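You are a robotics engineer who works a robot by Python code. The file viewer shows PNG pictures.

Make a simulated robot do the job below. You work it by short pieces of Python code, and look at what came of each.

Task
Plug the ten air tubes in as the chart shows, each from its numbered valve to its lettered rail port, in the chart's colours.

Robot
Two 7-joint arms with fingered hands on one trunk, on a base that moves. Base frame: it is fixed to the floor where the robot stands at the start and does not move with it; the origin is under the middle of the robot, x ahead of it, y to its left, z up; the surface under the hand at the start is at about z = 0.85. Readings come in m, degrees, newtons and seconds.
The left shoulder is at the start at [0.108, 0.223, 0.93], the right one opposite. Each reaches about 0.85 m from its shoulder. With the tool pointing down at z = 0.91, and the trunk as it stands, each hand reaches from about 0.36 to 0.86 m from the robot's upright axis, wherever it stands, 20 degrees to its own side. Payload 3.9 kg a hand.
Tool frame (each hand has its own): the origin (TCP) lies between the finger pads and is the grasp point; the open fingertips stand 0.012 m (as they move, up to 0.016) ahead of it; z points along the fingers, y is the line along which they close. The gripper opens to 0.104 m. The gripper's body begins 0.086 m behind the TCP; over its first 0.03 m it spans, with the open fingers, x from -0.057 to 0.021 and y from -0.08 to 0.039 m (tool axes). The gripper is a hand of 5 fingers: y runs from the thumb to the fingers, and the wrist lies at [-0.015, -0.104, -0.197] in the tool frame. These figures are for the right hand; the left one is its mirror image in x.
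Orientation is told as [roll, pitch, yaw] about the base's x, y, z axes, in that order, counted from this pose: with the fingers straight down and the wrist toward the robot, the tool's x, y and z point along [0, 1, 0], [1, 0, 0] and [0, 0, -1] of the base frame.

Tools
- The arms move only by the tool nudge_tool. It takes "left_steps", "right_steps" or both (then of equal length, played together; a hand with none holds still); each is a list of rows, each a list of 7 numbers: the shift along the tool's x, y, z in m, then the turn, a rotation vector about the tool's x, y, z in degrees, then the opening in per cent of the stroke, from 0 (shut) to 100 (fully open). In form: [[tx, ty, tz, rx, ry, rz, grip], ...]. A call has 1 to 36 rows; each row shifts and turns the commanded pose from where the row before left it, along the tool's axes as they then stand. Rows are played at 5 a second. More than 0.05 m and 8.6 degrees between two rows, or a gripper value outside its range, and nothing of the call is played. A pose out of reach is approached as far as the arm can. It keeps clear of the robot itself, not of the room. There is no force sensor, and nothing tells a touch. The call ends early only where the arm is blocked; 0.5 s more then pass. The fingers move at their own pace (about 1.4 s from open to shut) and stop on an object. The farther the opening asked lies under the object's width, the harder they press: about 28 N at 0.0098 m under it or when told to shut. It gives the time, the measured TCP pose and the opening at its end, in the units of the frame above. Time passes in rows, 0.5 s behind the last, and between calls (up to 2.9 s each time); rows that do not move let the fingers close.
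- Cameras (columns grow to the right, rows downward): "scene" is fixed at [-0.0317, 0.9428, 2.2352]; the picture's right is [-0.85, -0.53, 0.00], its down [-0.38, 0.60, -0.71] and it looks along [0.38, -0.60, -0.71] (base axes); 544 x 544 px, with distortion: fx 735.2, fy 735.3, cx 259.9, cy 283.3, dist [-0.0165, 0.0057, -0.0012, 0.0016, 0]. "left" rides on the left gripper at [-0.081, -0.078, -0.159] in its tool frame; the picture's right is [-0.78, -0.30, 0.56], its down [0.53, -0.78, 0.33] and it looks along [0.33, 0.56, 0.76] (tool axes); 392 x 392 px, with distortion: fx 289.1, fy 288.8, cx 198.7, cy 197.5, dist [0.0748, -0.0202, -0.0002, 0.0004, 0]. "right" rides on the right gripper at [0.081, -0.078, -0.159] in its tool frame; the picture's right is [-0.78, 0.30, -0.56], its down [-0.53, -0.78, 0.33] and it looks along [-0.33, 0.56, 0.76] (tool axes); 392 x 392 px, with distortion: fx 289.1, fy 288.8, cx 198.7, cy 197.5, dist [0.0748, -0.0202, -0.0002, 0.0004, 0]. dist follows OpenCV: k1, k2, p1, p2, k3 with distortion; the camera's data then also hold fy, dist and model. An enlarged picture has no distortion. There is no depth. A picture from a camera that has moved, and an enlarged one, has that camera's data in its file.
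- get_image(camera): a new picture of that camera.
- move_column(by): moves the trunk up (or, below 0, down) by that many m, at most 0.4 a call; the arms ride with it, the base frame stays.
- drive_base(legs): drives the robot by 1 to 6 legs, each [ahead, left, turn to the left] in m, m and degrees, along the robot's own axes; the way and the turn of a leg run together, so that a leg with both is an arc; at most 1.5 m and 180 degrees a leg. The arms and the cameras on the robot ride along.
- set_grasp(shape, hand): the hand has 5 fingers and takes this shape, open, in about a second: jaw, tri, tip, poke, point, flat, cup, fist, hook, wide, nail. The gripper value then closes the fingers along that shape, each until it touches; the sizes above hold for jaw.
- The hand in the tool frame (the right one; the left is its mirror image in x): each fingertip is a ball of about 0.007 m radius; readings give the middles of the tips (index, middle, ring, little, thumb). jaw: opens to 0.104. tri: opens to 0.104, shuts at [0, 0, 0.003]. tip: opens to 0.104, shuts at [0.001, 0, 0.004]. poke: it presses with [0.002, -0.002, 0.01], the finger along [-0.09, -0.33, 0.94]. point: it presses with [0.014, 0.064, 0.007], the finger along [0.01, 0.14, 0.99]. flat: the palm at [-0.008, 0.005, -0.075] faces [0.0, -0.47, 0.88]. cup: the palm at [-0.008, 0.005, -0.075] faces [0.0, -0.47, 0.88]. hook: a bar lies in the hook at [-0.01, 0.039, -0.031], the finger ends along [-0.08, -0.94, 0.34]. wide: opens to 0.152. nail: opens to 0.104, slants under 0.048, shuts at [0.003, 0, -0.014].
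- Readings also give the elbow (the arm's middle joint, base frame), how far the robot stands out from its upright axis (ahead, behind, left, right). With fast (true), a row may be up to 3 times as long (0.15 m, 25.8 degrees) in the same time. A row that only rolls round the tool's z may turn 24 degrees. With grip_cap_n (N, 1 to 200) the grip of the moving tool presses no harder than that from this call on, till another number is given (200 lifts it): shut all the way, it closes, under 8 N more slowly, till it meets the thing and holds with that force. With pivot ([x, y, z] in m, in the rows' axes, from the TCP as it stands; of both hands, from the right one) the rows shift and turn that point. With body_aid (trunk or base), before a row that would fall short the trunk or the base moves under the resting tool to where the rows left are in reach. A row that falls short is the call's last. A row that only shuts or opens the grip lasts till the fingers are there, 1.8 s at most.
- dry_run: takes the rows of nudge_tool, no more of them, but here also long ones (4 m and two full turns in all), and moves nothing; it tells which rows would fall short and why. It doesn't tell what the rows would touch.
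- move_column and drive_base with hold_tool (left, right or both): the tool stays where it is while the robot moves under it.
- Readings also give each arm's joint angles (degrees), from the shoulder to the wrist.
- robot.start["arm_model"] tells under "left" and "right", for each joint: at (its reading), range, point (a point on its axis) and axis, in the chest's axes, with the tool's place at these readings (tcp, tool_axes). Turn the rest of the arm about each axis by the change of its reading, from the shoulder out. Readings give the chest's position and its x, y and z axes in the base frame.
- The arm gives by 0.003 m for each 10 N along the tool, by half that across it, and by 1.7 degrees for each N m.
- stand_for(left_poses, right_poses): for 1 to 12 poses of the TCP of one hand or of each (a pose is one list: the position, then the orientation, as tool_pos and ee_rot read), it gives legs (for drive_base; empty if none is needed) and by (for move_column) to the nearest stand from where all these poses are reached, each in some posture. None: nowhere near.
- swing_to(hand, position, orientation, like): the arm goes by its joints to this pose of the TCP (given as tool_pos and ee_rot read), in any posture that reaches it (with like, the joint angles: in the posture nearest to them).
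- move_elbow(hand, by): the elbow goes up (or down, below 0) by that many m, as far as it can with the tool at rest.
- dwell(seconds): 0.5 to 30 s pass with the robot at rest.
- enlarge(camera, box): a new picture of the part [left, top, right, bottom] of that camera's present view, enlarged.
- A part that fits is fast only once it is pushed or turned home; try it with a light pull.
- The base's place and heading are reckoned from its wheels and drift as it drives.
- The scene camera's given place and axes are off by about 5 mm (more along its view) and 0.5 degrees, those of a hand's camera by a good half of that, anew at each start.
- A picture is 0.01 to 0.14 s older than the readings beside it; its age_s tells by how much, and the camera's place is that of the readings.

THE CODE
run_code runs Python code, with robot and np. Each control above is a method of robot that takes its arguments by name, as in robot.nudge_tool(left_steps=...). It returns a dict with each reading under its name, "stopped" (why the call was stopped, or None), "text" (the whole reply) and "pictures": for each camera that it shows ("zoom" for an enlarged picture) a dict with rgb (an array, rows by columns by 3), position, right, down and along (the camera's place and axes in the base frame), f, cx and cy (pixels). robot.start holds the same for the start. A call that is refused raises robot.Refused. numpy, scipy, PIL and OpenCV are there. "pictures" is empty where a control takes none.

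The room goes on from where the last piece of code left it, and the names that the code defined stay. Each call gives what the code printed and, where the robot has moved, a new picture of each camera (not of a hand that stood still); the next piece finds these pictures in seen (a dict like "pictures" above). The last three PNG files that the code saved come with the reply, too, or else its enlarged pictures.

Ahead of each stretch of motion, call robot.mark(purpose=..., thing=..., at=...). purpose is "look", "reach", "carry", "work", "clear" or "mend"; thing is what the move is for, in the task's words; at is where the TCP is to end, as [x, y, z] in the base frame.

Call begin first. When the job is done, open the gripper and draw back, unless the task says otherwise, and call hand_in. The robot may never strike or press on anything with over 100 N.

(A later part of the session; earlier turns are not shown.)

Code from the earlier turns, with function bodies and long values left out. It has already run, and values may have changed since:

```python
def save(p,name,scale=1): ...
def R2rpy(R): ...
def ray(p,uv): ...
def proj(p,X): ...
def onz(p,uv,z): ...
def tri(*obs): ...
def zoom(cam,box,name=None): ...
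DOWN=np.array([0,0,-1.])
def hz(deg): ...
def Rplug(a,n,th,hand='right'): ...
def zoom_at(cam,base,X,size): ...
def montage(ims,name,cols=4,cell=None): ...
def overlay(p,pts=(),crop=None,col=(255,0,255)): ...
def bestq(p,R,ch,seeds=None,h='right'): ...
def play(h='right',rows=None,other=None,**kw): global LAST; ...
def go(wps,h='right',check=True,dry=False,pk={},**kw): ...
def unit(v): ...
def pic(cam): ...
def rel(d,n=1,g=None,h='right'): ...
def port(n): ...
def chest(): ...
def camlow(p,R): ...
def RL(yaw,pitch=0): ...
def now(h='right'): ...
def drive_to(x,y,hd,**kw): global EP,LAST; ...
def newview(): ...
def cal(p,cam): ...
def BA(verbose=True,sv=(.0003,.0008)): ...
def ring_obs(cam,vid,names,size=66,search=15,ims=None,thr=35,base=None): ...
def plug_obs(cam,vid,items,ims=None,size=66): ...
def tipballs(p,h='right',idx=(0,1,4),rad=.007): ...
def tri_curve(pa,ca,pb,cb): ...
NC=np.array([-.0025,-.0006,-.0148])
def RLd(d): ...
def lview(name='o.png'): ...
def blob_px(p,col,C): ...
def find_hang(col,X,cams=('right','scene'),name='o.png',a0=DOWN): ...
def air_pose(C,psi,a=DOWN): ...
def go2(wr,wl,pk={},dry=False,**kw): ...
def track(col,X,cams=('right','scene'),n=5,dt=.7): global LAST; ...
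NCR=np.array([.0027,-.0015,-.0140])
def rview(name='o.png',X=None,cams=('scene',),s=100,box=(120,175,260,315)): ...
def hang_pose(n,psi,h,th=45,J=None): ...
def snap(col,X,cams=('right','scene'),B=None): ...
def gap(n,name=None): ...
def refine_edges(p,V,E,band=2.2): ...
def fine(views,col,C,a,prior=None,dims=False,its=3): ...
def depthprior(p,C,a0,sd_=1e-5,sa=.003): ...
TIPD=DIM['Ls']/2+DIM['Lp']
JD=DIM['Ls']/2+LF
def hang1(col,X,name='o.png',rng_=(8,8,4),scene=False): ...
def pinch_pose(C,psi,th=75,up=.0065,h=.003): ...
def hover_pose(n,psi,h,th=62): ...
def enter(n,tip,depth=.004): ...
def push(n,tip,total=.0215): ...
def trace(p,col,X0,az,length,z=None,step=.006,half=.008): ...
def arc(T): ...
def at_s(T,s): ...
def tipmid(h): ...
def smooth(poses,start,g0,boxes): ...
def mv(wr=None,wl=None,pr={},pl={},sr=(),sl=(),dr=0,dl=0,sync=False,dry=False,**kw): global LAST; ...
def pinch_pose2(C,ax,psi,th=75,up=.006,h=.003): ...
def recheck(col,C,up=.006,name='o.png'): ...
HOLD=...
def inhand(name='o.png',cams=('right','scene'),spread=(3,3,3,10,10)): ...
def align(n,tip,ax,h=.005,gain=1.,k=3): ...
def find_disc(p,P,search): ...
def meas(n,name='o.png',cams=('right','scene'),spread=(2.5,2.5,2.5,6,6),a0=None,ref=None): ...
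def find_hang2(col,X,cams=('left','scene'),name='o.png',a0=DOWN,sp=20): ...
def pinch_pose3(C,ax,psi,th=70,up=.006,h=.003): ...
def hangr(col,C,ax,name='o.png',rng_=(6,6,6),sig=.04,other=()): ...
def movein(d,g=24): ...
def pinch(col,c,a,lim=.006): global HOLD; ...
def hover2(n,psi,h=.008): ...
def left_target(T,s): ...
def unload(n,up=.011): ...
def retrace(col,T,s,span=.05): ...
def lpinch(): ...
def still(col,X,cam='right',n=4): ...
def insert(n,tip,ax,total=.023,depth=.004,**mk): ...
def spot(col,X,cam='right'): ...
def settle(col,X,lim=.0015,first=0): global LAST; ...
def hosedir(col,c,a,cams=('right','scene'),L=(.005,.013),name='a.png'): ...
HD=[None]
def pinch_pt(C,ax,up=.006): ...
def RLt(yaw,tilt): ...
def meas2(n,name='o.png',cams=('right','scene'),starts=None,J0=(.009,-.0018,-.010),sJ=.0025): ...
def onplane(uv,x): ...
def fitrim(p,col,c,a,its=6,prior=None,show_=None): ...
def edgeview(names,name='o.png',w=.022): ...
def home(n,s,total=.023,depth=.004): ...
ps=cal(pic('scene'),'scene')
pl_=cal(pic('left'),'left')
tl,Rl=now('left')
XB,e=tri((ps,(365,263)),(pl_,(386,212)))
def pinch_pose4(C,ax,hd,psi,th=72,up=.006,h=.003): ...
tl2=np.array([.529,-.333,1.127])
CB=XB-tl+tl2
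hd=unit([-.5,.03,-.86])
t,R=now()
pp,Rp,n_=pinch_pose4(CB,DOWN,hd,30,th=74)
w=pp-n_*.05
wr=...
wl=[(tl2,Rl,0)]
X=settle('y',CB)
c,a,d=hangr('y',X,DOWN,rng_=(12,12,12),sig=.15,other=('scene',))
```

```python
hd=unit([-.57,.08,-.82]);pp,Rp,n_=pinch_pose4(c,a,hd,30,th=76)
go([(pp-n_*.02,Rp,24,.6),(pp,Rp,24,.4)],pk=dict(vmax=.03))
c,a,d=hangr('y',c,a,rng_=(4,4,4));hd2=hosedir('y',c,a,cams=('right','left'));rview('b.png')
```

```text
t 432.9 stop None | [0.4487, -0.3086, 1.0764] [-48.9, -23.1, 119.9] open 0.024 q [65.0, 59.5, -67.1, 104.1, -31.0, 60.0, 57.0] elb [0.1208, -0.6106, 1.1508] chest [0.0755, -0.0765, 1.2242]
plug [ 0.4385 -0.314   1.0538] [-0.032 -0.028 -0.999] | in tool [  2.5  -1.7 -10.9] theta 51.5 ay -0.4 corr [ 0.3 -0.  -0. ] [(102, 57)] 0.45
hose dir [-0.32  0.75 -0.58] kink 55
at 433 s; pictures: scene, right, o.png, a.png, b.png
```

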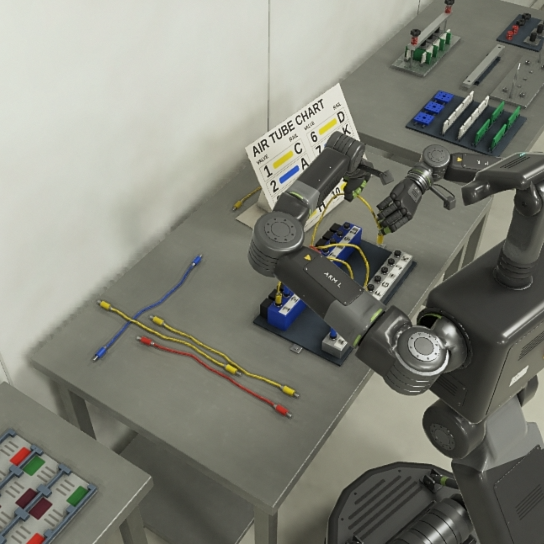

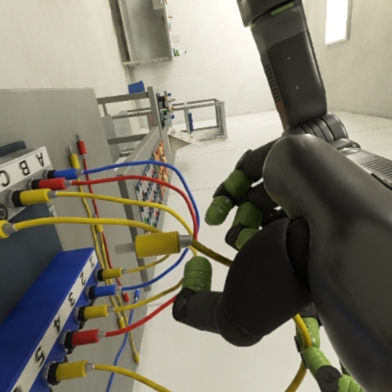

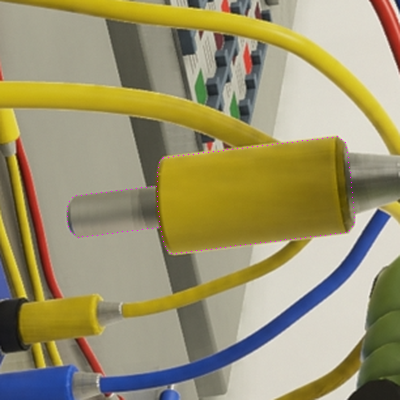

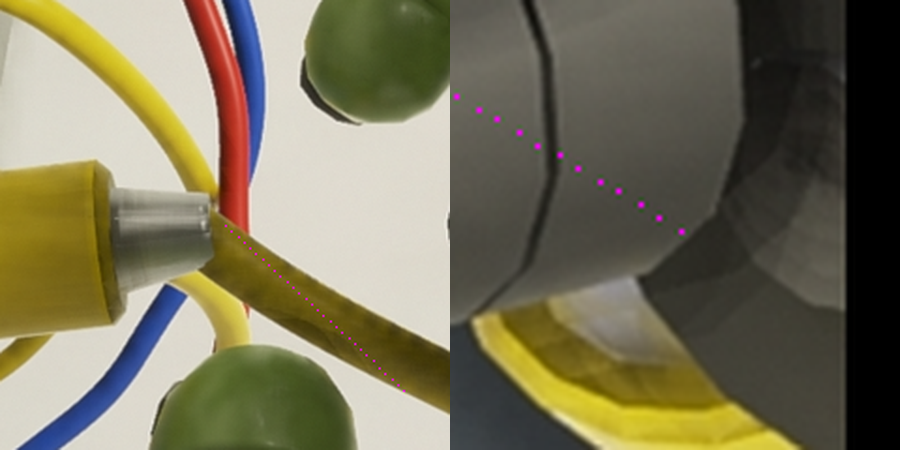

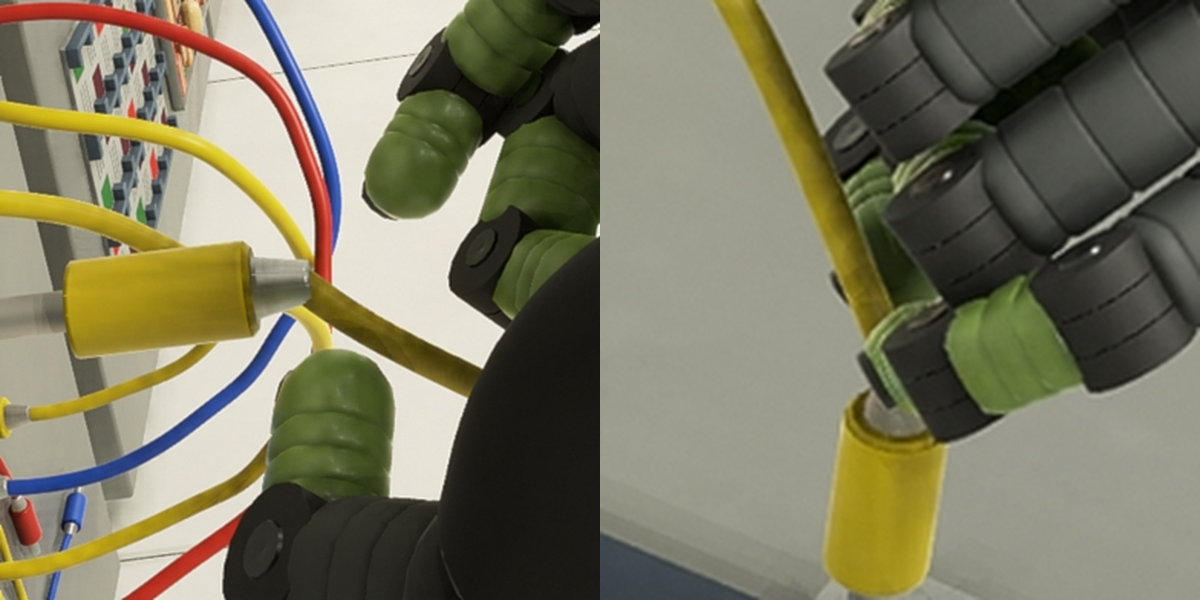

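```python
HD[0]=unit([-.62,.1,-.78])*1.2
pinch('y',c,a);HD[0]=None
S1=cal(pic('scene'),'scene')
p=cal(zoom_at('scene',S1,[.72,.07,.85],220),'scene');save(p,'b.png',2)
```

```text
plug [ 0.4386 -0.3139  1.0538] [-0.033 -0.029 -0.999] | in tool [  1.8  -2.  -10.6] theta 51.6 ay -0.4 corr [ 1.1 -0.1  0.2] [(105, 57)] 0.44
t 434.9 stop None | [0.4496, -0.3087, 1.0762] [-48.9, -23.1, 119.8] open 0.0 q [65.0, 59.4, -67.1, 104.0, -31.0, 60.1, 56.9] elb [0.1188, -0.6081, 1.1526] chest [0.0753, -0.0766, 1.2243]
[0.0043, 0.0039, -0.0135] [0.0025, -0.0099, -0.0138]
lean [-2.4 -1.1] a_tool [ 0.724 -0.39   0.569] theta 51.8 J [ 8.9 -0.7 -8.7] [(106, 58)] 0.45
at 437 s; pictures: scene, right, o.png, a.png, b.png
```

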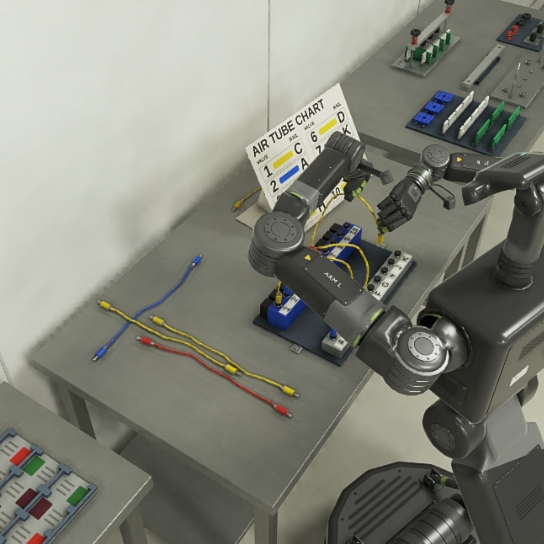

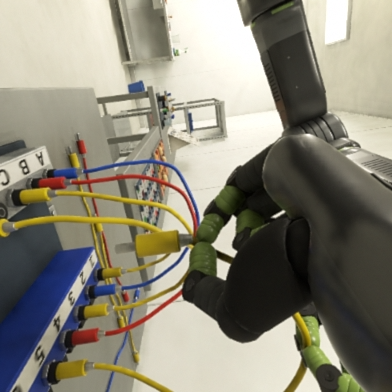

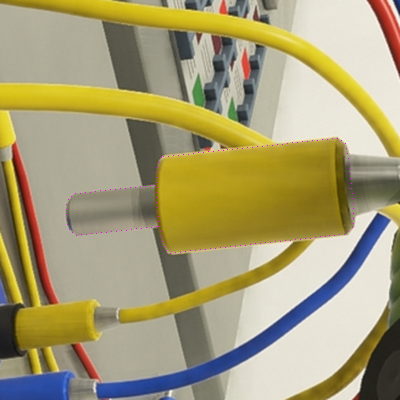

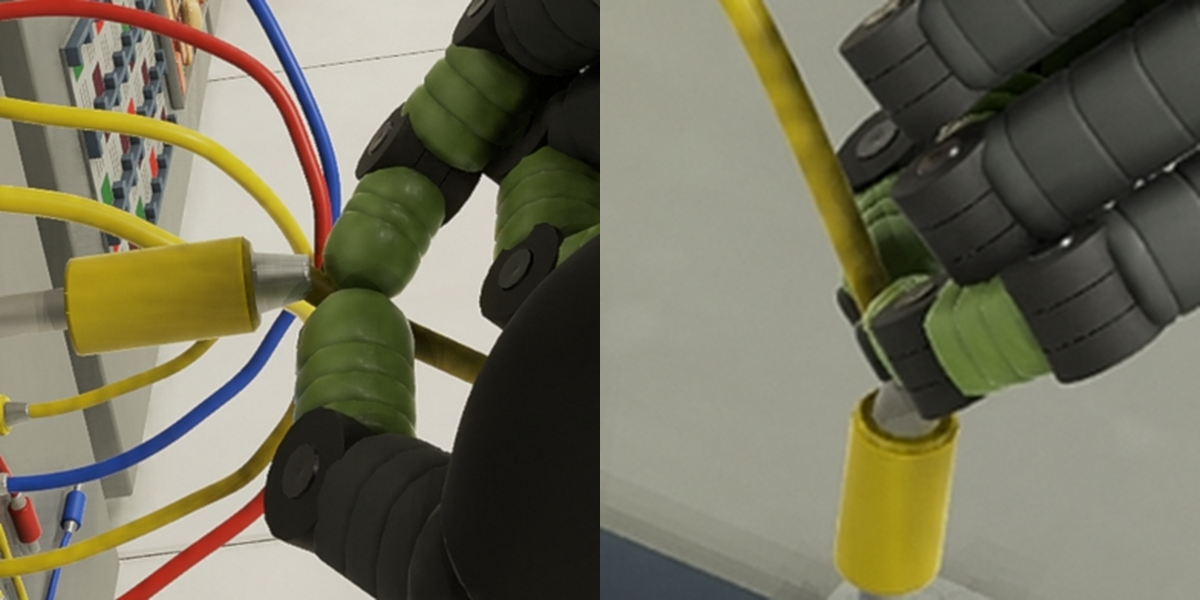

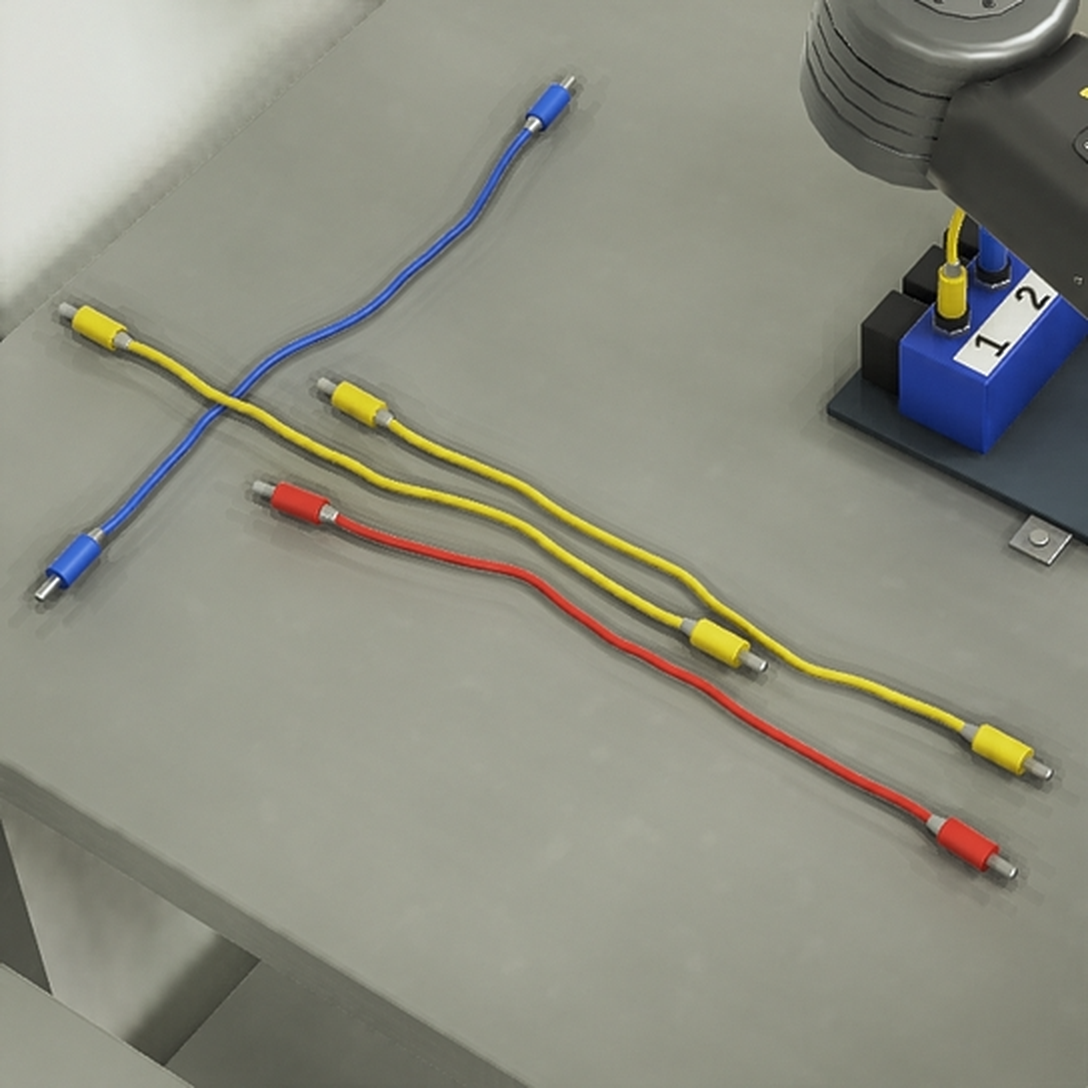

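```python
def tr(p,col,uv0,uv1,L,k=2,half=.006):
    A=onz(p,np.array(uv0)/k,.853);B_=onz(p,np.array(uv1)/k,.853);az=np.degrees(np.arctan2(*(B_-A)[1::-1]));return trace(p,col,A,az,L,half=half)
Ty2=tr(p,'y',(672,621),(640,603),.33);Ty3=tr(p,'y',(955,724),(925,708),.335,half=.004);Tr2=tr(p,'r',(920,817),(890,798),.33);Tb1=tr(p,'b',(525,137),(505,165),.33)
for T in (Ty2,Ty3,Tr2,Tb1):print(len(T),T[0],T[-1],arc(T)[-1].round(3))
for s in np.arange(.09,.16,.01):
    X,az=at_s(Ty2,s);print(round(s,2),X.round(4),round(az),[round(np.linalg.norm(T-X,axis=1).min()*1e3) for T in (Ty3,Tr2)])
overlay(p,[proj(p,T) for T in (Ty2,Ty3,Tr2,Tb1)]).resize((1088,1088)).save('o.png')
```

```text
56 [0.6378 0.0782 0.853 ] [0.9664 0.0784 0.853 ] 0.331
56 [0.4911 0.058  0.853 ] [0.8198 0.0519 0.853 ] 0.332
56 [0.4772 0.1098 0.853 ] [0.805 0.114 0.853] 0.332
55 [ 0.8957 -0.1533  0.853 ] [0.9054 0.1729 0.853 ] 0.332
0.09 [0.7272 0.0701 0.853 ] -7 [18, 25]
0.1 [0.7372 0.0695 0.853 ] 0 [19, 29]
0.11 [0.7471 0.07   0.853 ] 5 [21, 31]
0.12 [0.7571 0.0713 0.853 ] 9 [22, 33]
0.13 [0.7669 0.0731 0.853 ] 11 [23, 34]
0.14 [0.7766 0.0753 0.853 ] 14 [25, 33]
0.15 [0.7863 0.078  0.853 ] 15 [26, 33]
0.16 [0.7959 0.0806 0.853 ] 14 [28, 32]
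at 437 s; pictures: o.png
```

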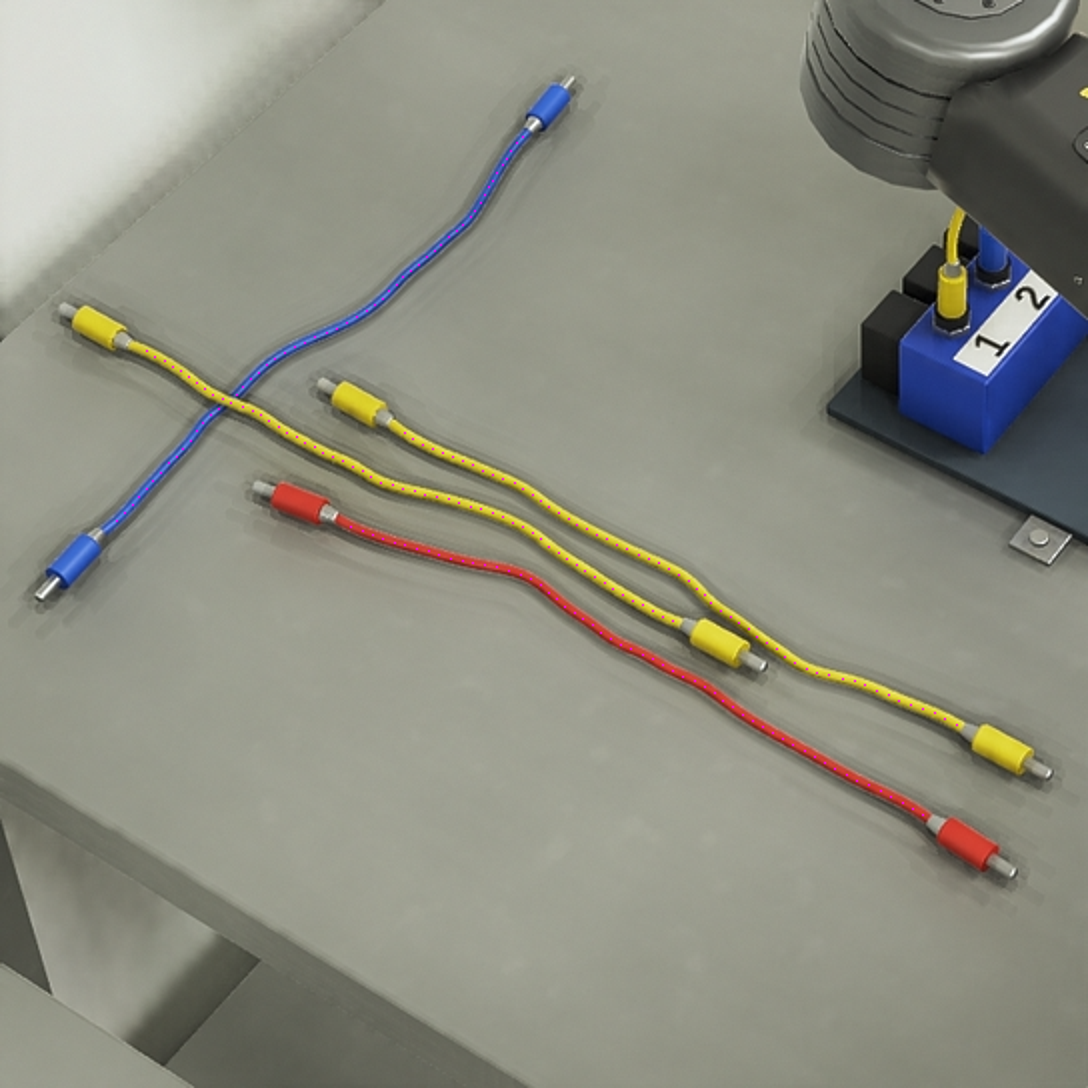

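```python
print('pin tip y2',onz(p,np.array([768,667])/2,.857),'ferrule y3',onz(p,np.array([963,729])/2,.857))
for s in (.08,.09,.1):print(s,at_s(Ty3,s))
X6,az=at_s(Ty3,.088);RgL=RL(-90+22);eL=np.array([X6[0],X6[1],.8572])-RgL@NC
a_=unit([.91,-.06,.41]);HOLD.update(c=np.array([.0089,-.001,-.0087])+a_*JD,a=a_)
Rh=Rplug(DOWN,hz(30),66);ph=port('H')+[0,0,.011+TIPD+JD]-Rh@np.array([.0089,-.001,-.0087]);t,R=now();tl,Rl=now('left')
wl=[(tl+[.005,.01,.035],Rl,20,.6),([.56,-.15,1.175],RL(-85),18),([.58,0,1.10],RgL,16),(eL+[0,0,.05],RgL,14)]
wr=[(ph+[-.003,.012,.05],Rh,0),(ph,Rh,0,.5)]
robot.mark(purpose='carry',thing='yellow tube plug to rail port H',at=[float(x) for x in ph])
play('left',rel([0,0,0],1,20,'left'))
mv(wr,wl,pr=dict(vmax=.02,wmax=5),dr=2,sr=(2,))
HOLD.update(a=now()[1].T@DOWN)
tip,ax,t,R=meas2('H',J0=(.0088,-.0015,-.0088),sJ=.0015)
```

```text
pin tip y2 [0.5818 0.0796 0.857 ] ferrule y3 [0.485  0.0612 0.857 ]
0.08 (array([0.5702, 0.0677, 0.853 ]), np.float64(2.1802907966861587))
0.09 (array([0.5802, 0.0671, 0.853 ]), np.float64(-6.019828217437606))
0.1 (array([0.5901, 0.0655, 0.853 ]), np.float64(-8.76978985057769))
t 438.2 stop None | [0.5287, -0.3339, 1.1273] [8.3, 0.0, -90.1] open 0.0215 q [105.1, 12.1, -91.3, 84.0, 95.9, -56.0, -0.6] elb [0.4939, 0.0779, 1.3033] chest [0.0753, -0.0766, 1.2243]
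17 rows
t 442.7 stop None | [0.4445, -0.3689, 0.9666] [-66.0, -0.3, 120.1] open 0.0 q [45.2, 66.6, -63.5, 102.8, -34.8, 51.9, 14.8] elb [0.0578, -0.6096, 1.1275] chest [0.0748, -0.0745, 1.2273]
t 442.7 stop None | [0.5807, 0.0675, 0.8912] [-0.2, 0.0, -68.3] open 0.0148 q [77.7, 74.0, -100.5, 108.4, 93.7, -34.2, -23.0] elb [0.3763, 0.3882, 1.1985] chest [0.0748, -0.0745, 1.2273]
-0.3 tip [-2.7 -3.4 11.9] lean [-1.3 -0.1] J [  8.2  -2.8 -10.5] [(107, 63)] 0.54
0 tip [-3.  -3.8 12. ] lean [-1.9 -0.9] J [  8.   -2.6 -10.2] [(107, 63)] 0.52
0.3 tip [-3.4 -4.5 12.3] lean [-1.1  0.1] J [  8.4  -3.4 -11.9] [(93, 63)] 0.33
tip-port mm [-1.93 -2.3  11.66] lean deg [-1.8 -0.6] J [ 7.7 -2.  -8.7] a [0.93 0.   0.38] [([-0.98, -0.06], 60), ([-0.03, 0.01], 47)] [(91, 65), (65, 21)] 0.52
at 445 s; pictures: scene, right, left, o.png
```

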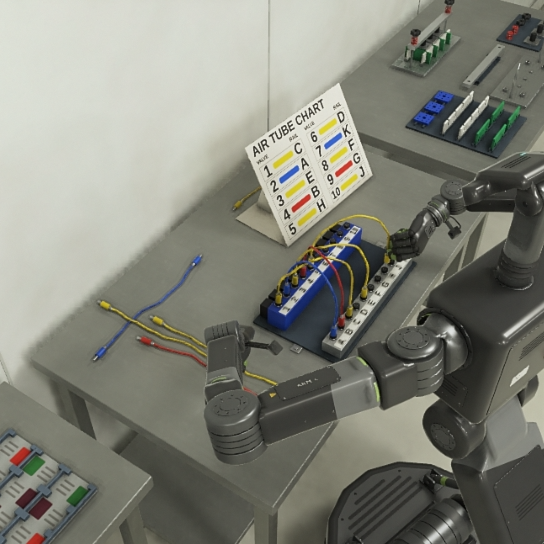

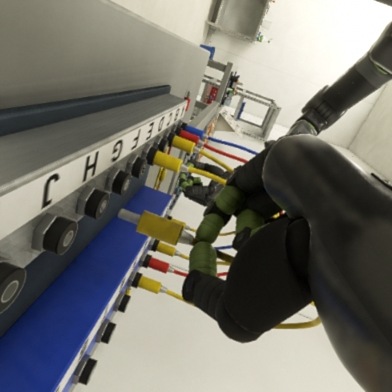

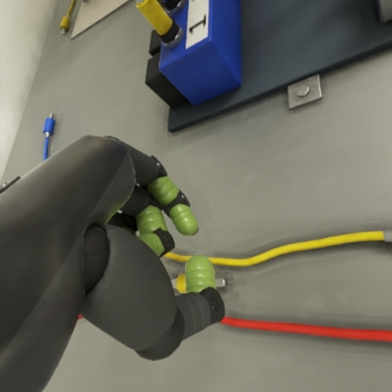

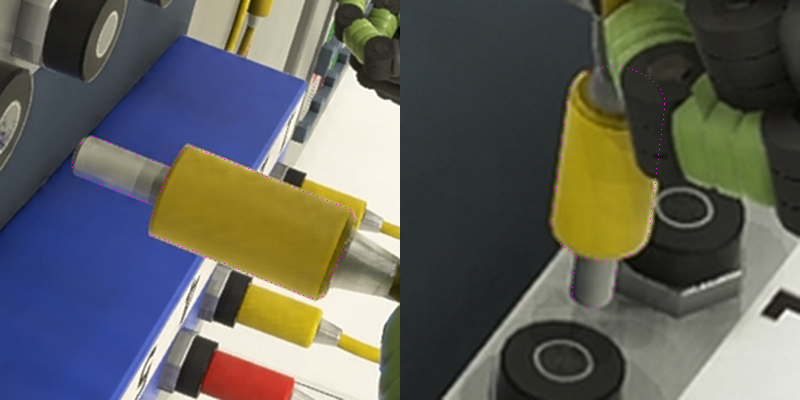

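```python
def insert(n,tip,ax,total=.023,depth=.004,**mk):
    t,R=now();robot.mark(purpose='work',thing=f'tube plug into port {n}',at=[float(x) for x in t+port(n)-tip-[0,0,.0134]])
    d=port(n)-tip;h=-d[2];k=max(2,int(np.ceil(np.linalg.norm(d[:2])/.002)));l0=ax[:2].copy();a0=HOLD['a'].copy()
    play('right',rel([d[0],d[1],-(h-.003)],k)+rel([0,0,-.002],1)+rel([0,0,-.001-depth],2))
    tip,ax,t,R=meas(n,**mk);e=tip-port(n);da=np.degrees(np.linalg.norm(HOLD['a']-a0));ok=np.linalg.norm(e[:2])<.0032 and e[2]<-depth+.0016 and np.linalg.norm(ax[:2])<.14 and da<4
    s=(.5*l0+.5*ax[:2])*.045;s*=np.clip((np.linalg.norm(s)-.0007)/np.linalg.norm(s),0,1);print('straighten',(s*1e3).round(1),'turn in hand',round(da,1))
    if not ok:print('NOT PUSHED');edgeview([n],'a.png',.03);return False
    home(n,s,total,depth);return True
insert('H',tip,ax)
```

```text
t 446.7 stop None | [0.445, -0.3654, 0.9521] [-66.2, -0.3, 120.1] open 0.0 q [44.0, 65.2, -63.9, 101.4, -35.1, 51.5, 13.2] elb [0.0627, -0.6107, 1.1214] chest [0.0745, -0.074, 1.2273]
tip-port mm [-1.31 -2.   -1.26] lean deg [-3.7 -3. ] J [ 6.6 -2.1 -8.3] ring shift [(None, 13), (None, 18)] [(96, 65), (61, 17)] 0.66
straighten [-1.6 -1. ] turn in hand 3.2
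NOT PUSHED
[ 0.3345 -0.522   0.9423]
at 447 s; pictures: scene, right, o.png, a.png
```

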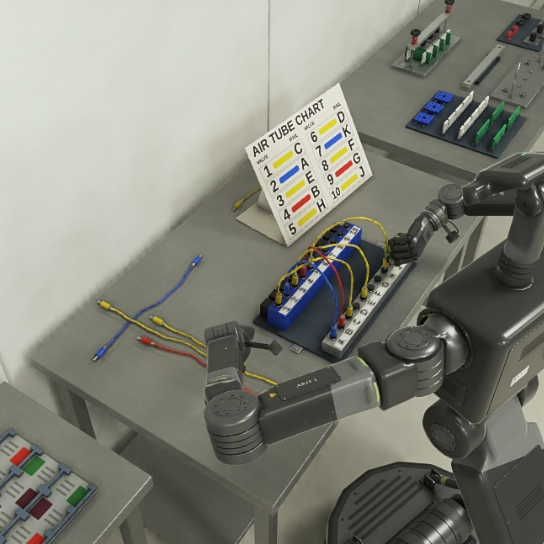

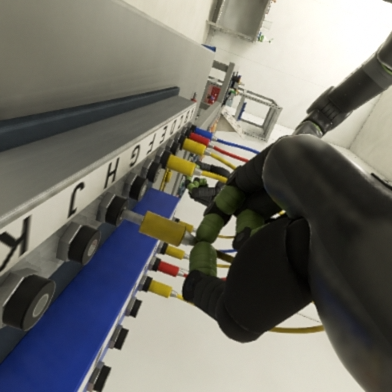

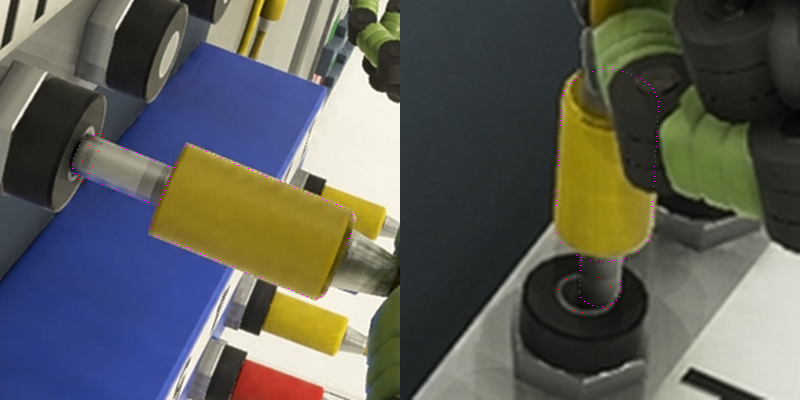

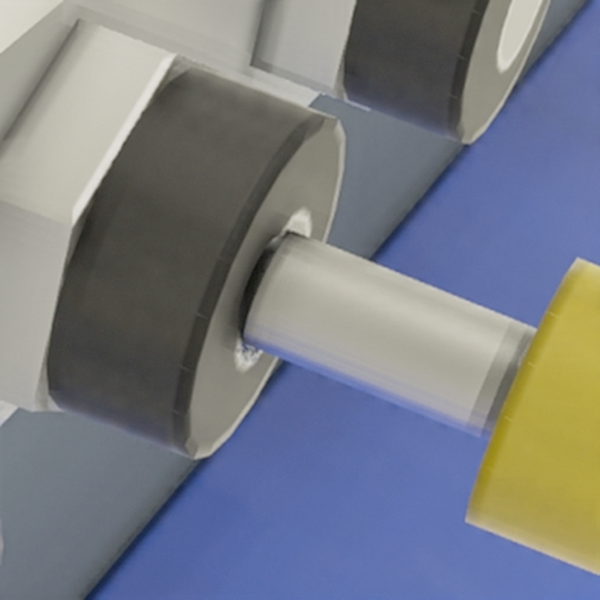

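```python
t,R=now();robot.mark(purpose='mend',thing='yellow tube plug at rail port H',at=[float(x) for x in t+[.001,.001,.005]])
play('right',rel([0,0,.004],1)+rel([.0008,.0008,.003],1)+rel([0,0,0],1))
tip,ax,t,R=meas('H')
```

```text
t 448.0 stop None | [0.4467, -0.3649, 0.9578] [-66.1, -0.3, 120.1] open 0.0 q [44.6, 65.4, -63.8, 102.0, -35.3, 51.5, 14.2] elb [0.0594, -0.6096, 1.1239] chest [0.0748, -0.0744, 1.2273]
tip-port mm [1.86 1.53 3.04] lean deg [-0.3  0.4] J [ 8.2 -1.8 -8.3] ring shift [([-0.71, 0.17], 46), ([-0.01, 0.03], 26)] [(96, 63), (67, 28)] 0.64
at 449 s; pictures: scene, right, o.png
```

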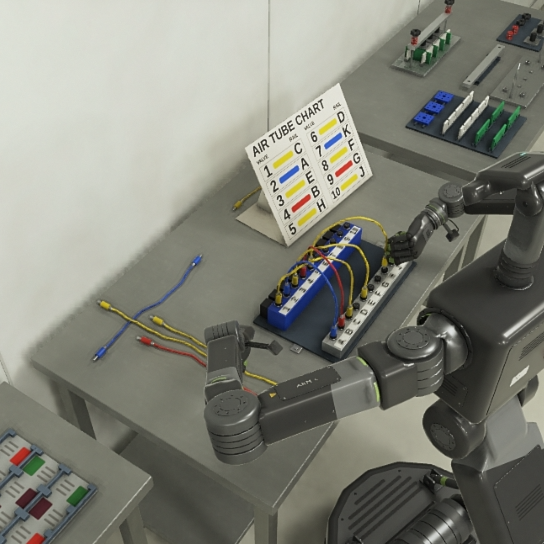

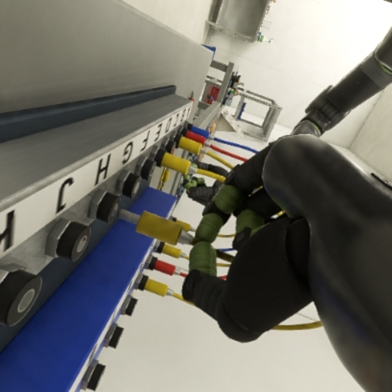

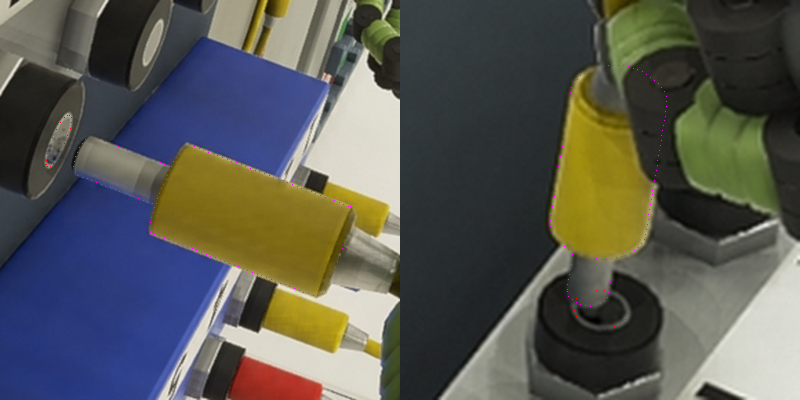

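```python
LAST=robot.dwell(seconds=.8)
tip,ax,t,R=meas('H')
```

```text
tip-port mm [0.92 0.58 3.02] lean deg [-1.6 -0.8] J [ 8.1 -1.8 -8.1] ring shift [([-0.69, 0.17], 44), ([0.01, 0.03], 29)] [(97, 63), (63, 28)] 0.6
at 450 s; pictures: scene, o.png
```

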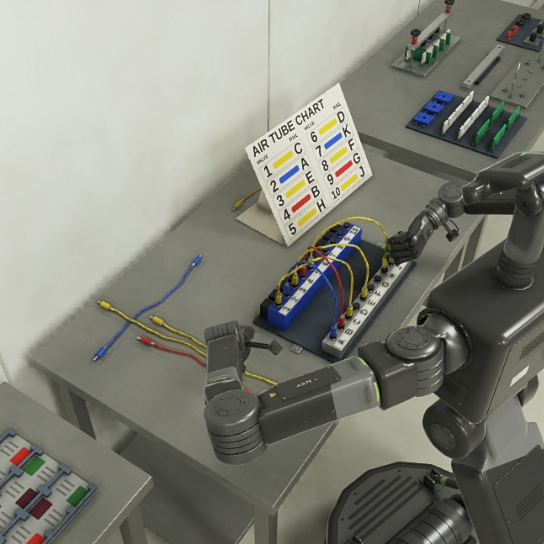

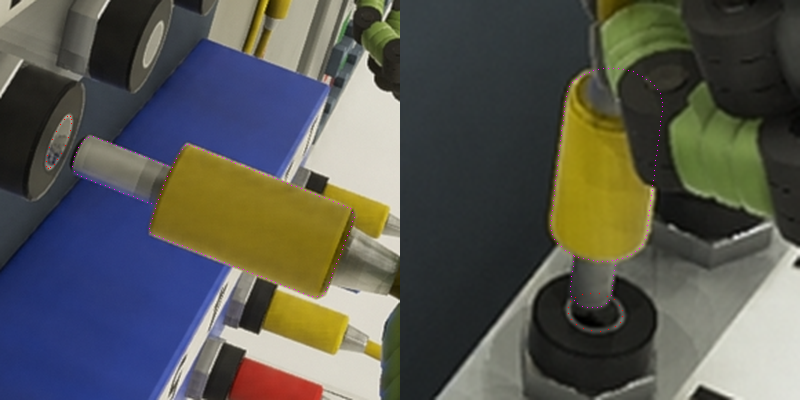

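```python
def insert(n,tip,ax,total=.023,depth=.004,**mk):
    t,R=now();robot.mark(purpose='work',thing=f'tube plug into port {n}',at=[float(x) for x in t+port(n)-tip-[0,0,.0134]])
    d=port(n)-tip;h=-d[2];L=np.linalg.norm(d[:2]);l0=ax[:2].copy();a0=HOLD['a'].copy();d1=np.array([d[0],d[1],-max(h-.003,0)]);h1=min(h,.003)
    wts=[.5,.5] if np.linalg.norm(d1)<.002 else [.125,.375,.375,.125]
    rows=sum([rel(d1*w,1) for w in wts],[])+rel([0,0,-.001],1)+rel([0,0,-(h1-.001+depth)],4)
    play('right',rows)
    tip,ax,t,R=meas(n,**mk);e=tip-port(n);da=np.degrees(np.linalg.norm(HOLD['a']-a0));ok=np.linalg.norm(e[:2])<.0032 and e[2]<-depth+.0016 and np.linalg.norm(ax[:2])<.14 and da<4
    s=(.5*l0+.5*ax[:2])*.045;s*=np.clip((np.linalg.norm(s)-.0007)/np.linalg.norm(s),0,1);print('straighten',(s*1e3).round(1),'turn in hand',round(da,1))
    if not ok:print('NOT PUSHED');edgeview([n],'a.png',.03);return False
    home(n,s,total,depth);return True
insert('H',tip,ax)
```

```text
t 451.4 stop None | [0.4457, -0.3651, 0.9525] [-66.1, -0.3, 120.1] open 0.0 q [43.9, 65.1, -63.8, 101.4, -35.3, 51.4, 13.3] elb [0.0615, -0.607, 1.1203] chest [0.0747, -0.0743, 1.2273]
tip-port mm [ 0.19 -1.42 -3.8 ] lean deg [-2.3 -1.7] J [ 8.4 -2.6 -9.1] ring shift [(None, 21), ([0.01, 0.03], 16)] [(100, 48), (62, 25)] 0.8
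straighten [-0.9 -0.6] turn in hand 1.0
t 453.1 stop None | [0.4444, -0.3653, 0.9381] [-66.2, -0.2, 120.1] open 0.0 q [42.4, 64.2, -63.9, 99.8, -35.1, 51.6, 11.0] elb [0.0599, -0.6067, 1.1131] chest [0.074, -0.073, 1.2279]
at 453 s; pictures: scene, right, o.png, a.png
```

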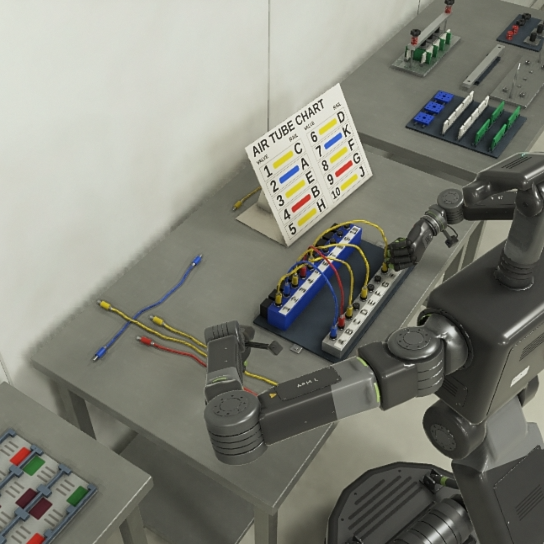

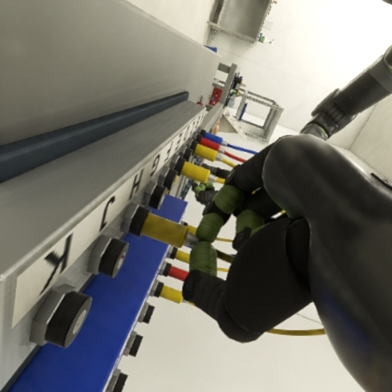

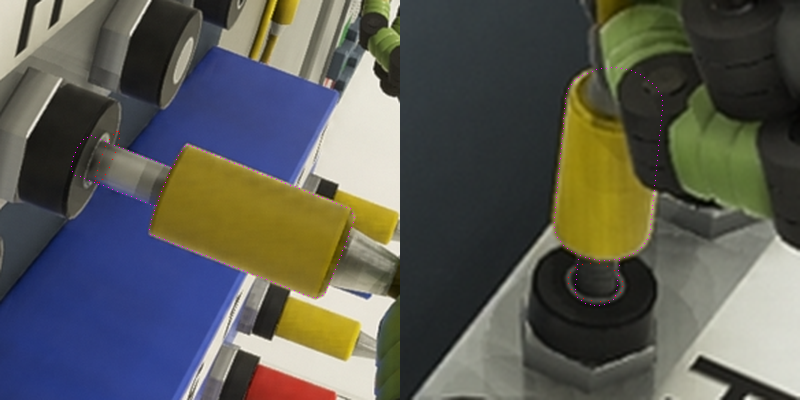

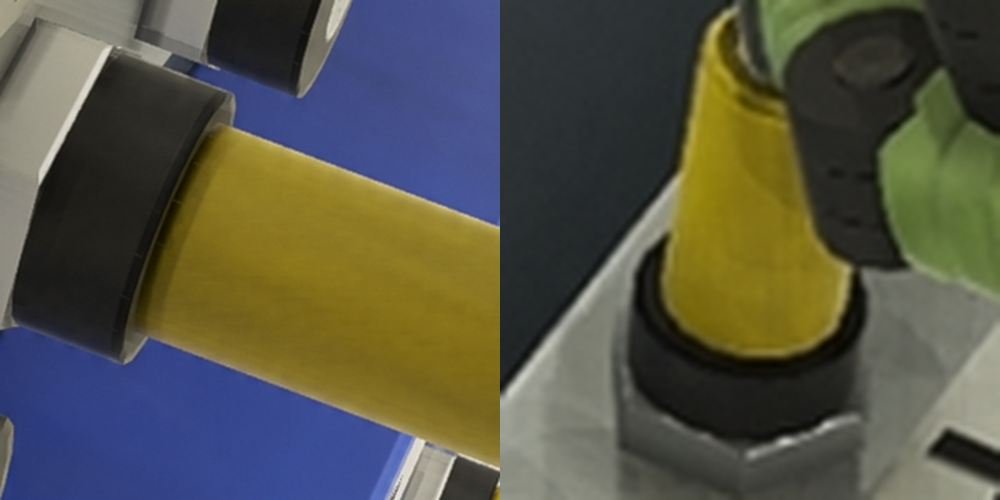

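```python
unload('H',.010)
pl_=cal(pic('left'),'left');print('pin tip',onz(pl_,(227,283),.857))
Tq=trace(pl_,'y',at_s(Ty3,.04)[0],5,.065,half=.005);print(Tq.round(4))
tl,Rl=now('left');f=np.array(LAST['left_fingertips']);print(f[0],f[4],tl+Rl@f[4],tl+Rl@NC)
```

```text
t 454.6 stop None | [0.444, -0.3661, 0.9416] [-66.1, -0.3, 120.1] open 0.0 q [42.8, 64.7, -63.8, 100.6, -35.2, 51.5, 11.9] elb [0.0597, -0.6071, 1.1147] chest [0.0752, -0.0744, 1.2262]
pin tip [0.5841 0.0797 0.857 ]
[[0.5311 0.0591 0.853 ]
 [0.5371 0.0594 0.853 ]
 [0.5431 0.0601 0.853 ]
 [0.549  0.0613 0.853 ]
 [0.5549 0.0628 0.853 ]
 [0.5606 0.0646 0.853 ]
 [0.5665 0.0657 0.853 ]
 [0.5726 0.066  0.853 ]
 [0.5788 0.0655 0.853 ]
 [0.5849 0.0645 0.853 ]
 [0.5909 0.0636 0.853 ]]
[-0.0026  0.0151 -0.0145] [-0.0028 -0.0151 -0.0153] [0.5728 0.078  0.907 ] [0.5784 0.0647 0.9065]
at 455 s; pictures: scene, right, a.png
```

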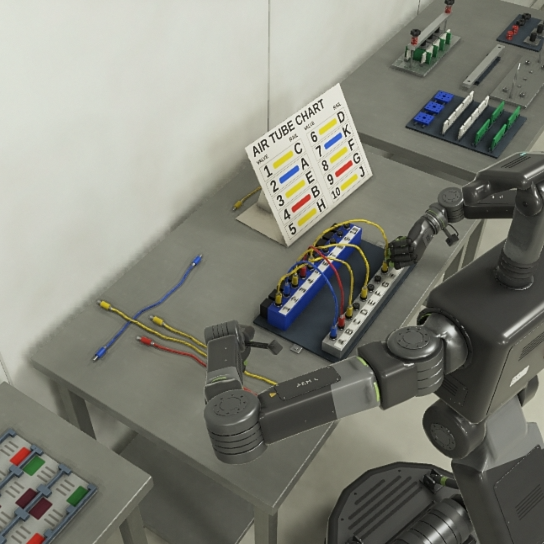

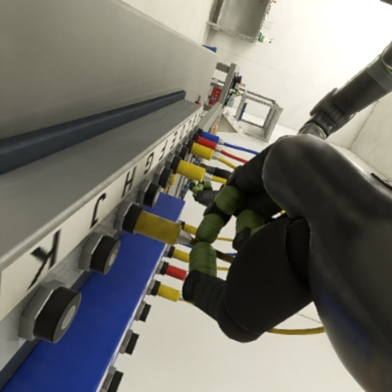

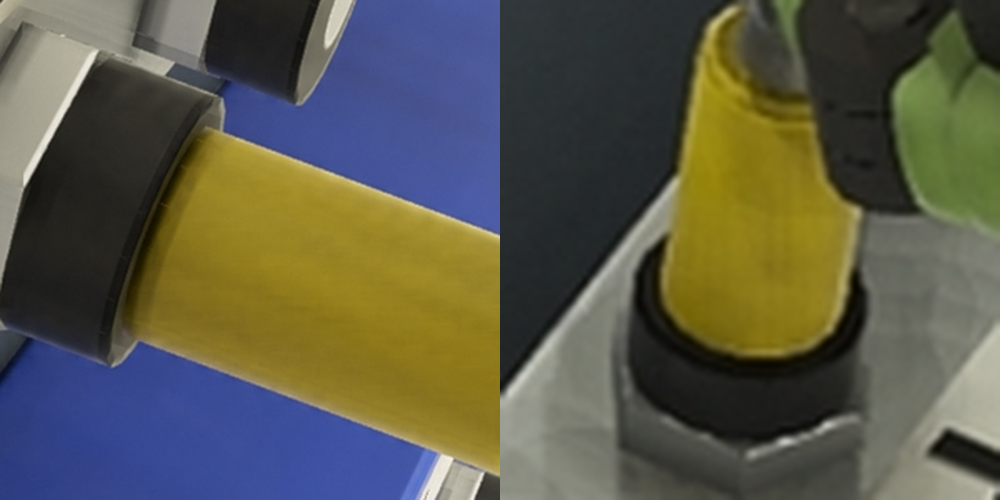

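```python
t,R=now();tl,Rl=now('left')
X6=np.array([.578,.0655,.8572]);eL=X6-Rl@NC
robot.mark(purpose='clear',thing='yellow tube at rail port H',at=[float(x) for x in t-R[:,2]*.05])
play('right',rel([0,0,0],1,20))
robot.mark(purpose='reach',thing='yellow tube for valve 6',at=[float(x) for x in eL])
mv([(t-R[:,2]*.02,R,22,.4),(t-R[:,2]*.055+[0,0,.005],R,24)],[(eL+[0,0,.012],Rl,14,.5),(eL,Rl,14,.15)],pr=dict(vmax=.03),pl=dict(vmax=.03))
lpinch()
```

```text
t 455.8 stop None | [0.444, -0.3649, 0.9442] [-66.1, -0.3, 120.1] open 0.0212 q [42.8, 64.7, -63.8, 100.6, -35.2, 51.6, 11.9] elb [0.0597, -0.6071, 1.1147] chest [0.0752, -0.0742, 1.2263]
5 rows
t 458.0 stop None | [0.4019, -0.3897, 0.9698] [-66.1, -0.3, 120.1] open 0.0243 q [39.8, 74.4, -61.1, 106.7, -30.0, 53.5, 9.0] elb [0.0187, -0.6168, 1.1522] chest [0.0735, -0.0743, 1.2264]
t 458.0 stop None | [0.5791, 0.0676, 0.842] [-0.2, -0.1, -68.3] open 0.0149 q [71.6, 71.0, -101.7, 103.8, 93.5, -27.9, -26.3] elb [0.3863, 0.3797, 1.1793] chest [0.0735, -0.0743, 1.2264]
tip z before closing [0.5769 0.0668 0.8572]
t 459.4 stop None | [0.5791, 0.0671, 0.8429] [-0.2, -0.1, -68.3] open 0.0001 q [71.6, 70.9, -101.7, 103.9, 93.4, -27.9, -26.2] elb [0.3863, 0.3797, 1.1793] chest [0.0735, -0.0743, 1.2264]
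[-0.0039, 0.0051, -0.0126] [-0.0031, -0.0094, -0.0145]
t 461.2 stop None | [0.5804, 0.0691, 0.8704] [-0.2, 0.0, -68.3] open 0.0001 q [74.0, 73.0, -99.9, 106.5, 93.4, -31.8, -24.7] elb [0.3778, 0.3876, 1.1917] chest [0.0738, -0.0741, 1.2264]
[-0.0039, 0.0051, -0.0126] [-0.0037, -0.0084, -0.0151]
at 462 s; pictures: scene, right, left, o.png
```

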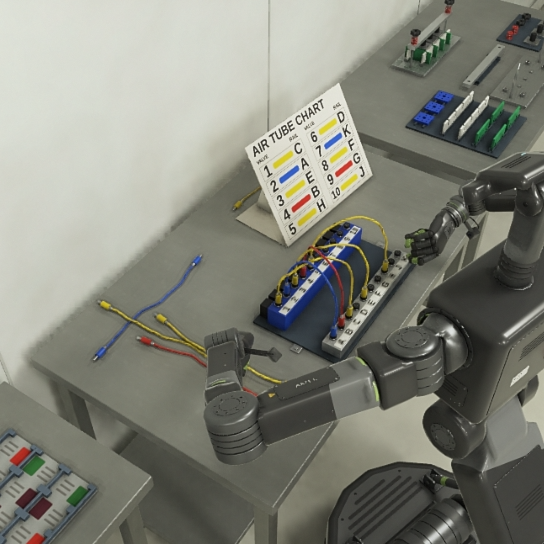

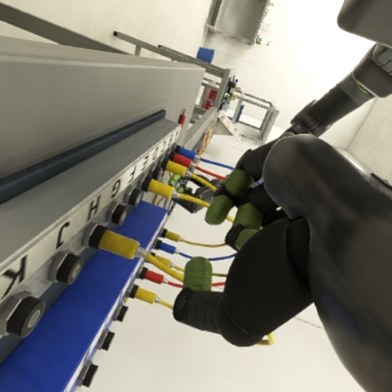

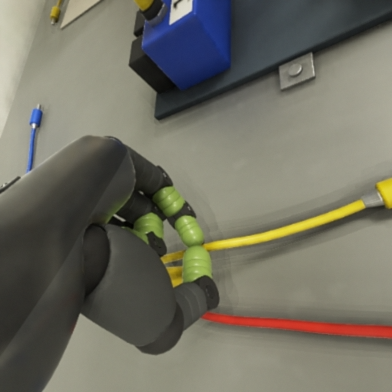

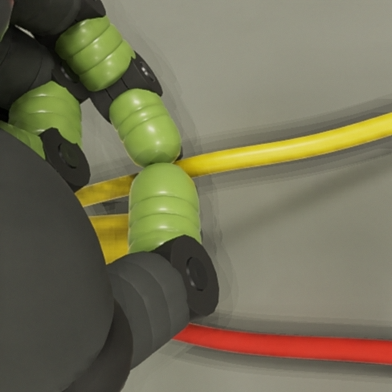

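```python
ps=cal(pic('scene'),'scene');pz=cal(zoom_at('scene',ps,[.52,-.28,1.0],150),'scene');save(pz,'o.png',2)
pr_=cal(pic('right'),'right')
A5,H5=port('5'),port('H');nrm=unit(np.cross(H5-A5,[0,0,1]))
for uv in [(312,245),(325,230),(345,219),(365,217),(382,228),(388,250)]:
    o,d=ray(ps,uv);s=((A5-o)@nrm)/(d@nrm);X=o+d*s;print(uv,X.round(3),'right px',proj(pr_,X).round(0))
for psi in (38,48,55):
  for n in ('6',):
    Rh=Rplug(DOWN,hz(psi),66);ph=port(n)+[0,0,.04]-Rh@NCR;b=bestq(ph,Rh,chest(),[[60,32,-69,73,-45,58,21]],'right');b2=bestq(ph+[.035,-.03,.08],Rh,chest(),[[60,32,-69,73,-45,58,21]],'right');print(psi,n,b[1].round(0),None if b2 is None else b2[1].round(0))
```

```text
(312, 245) [ 0.594 -0.263  0.994] right px [186. 311.]
(325, 230) [ 0.569 -0.28   1.043] right px [226. 323.]
(345, 219) [ 0.532 -0.306  1.076] right px [265. 331.]
(365, 217) [ 0.492 -0.334  1.08 ] right px [288. 330.]
(382, 228) [ 0.455 -0.36   1.043] right px [268. 310.]
(388, 250) [ 0.435 -0.374  0.969] right px [187. 270.]
38 6 [ 61.  32. -68.  66. -43.  65.  18.] [ 71.  29. -67.  57. -42.  73.  22.]
48 6 [ 64.  26. -69.  53. -42.  79.  11.] [ 75.  21. -68.  40. -41.  89.  14.]
55 6 [ 67.  20. -70.  42. -42.  90.   6.] [ 79.  12. -69.  19. -42. 104.   5.]
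at 463 s; pictures: o.png
```

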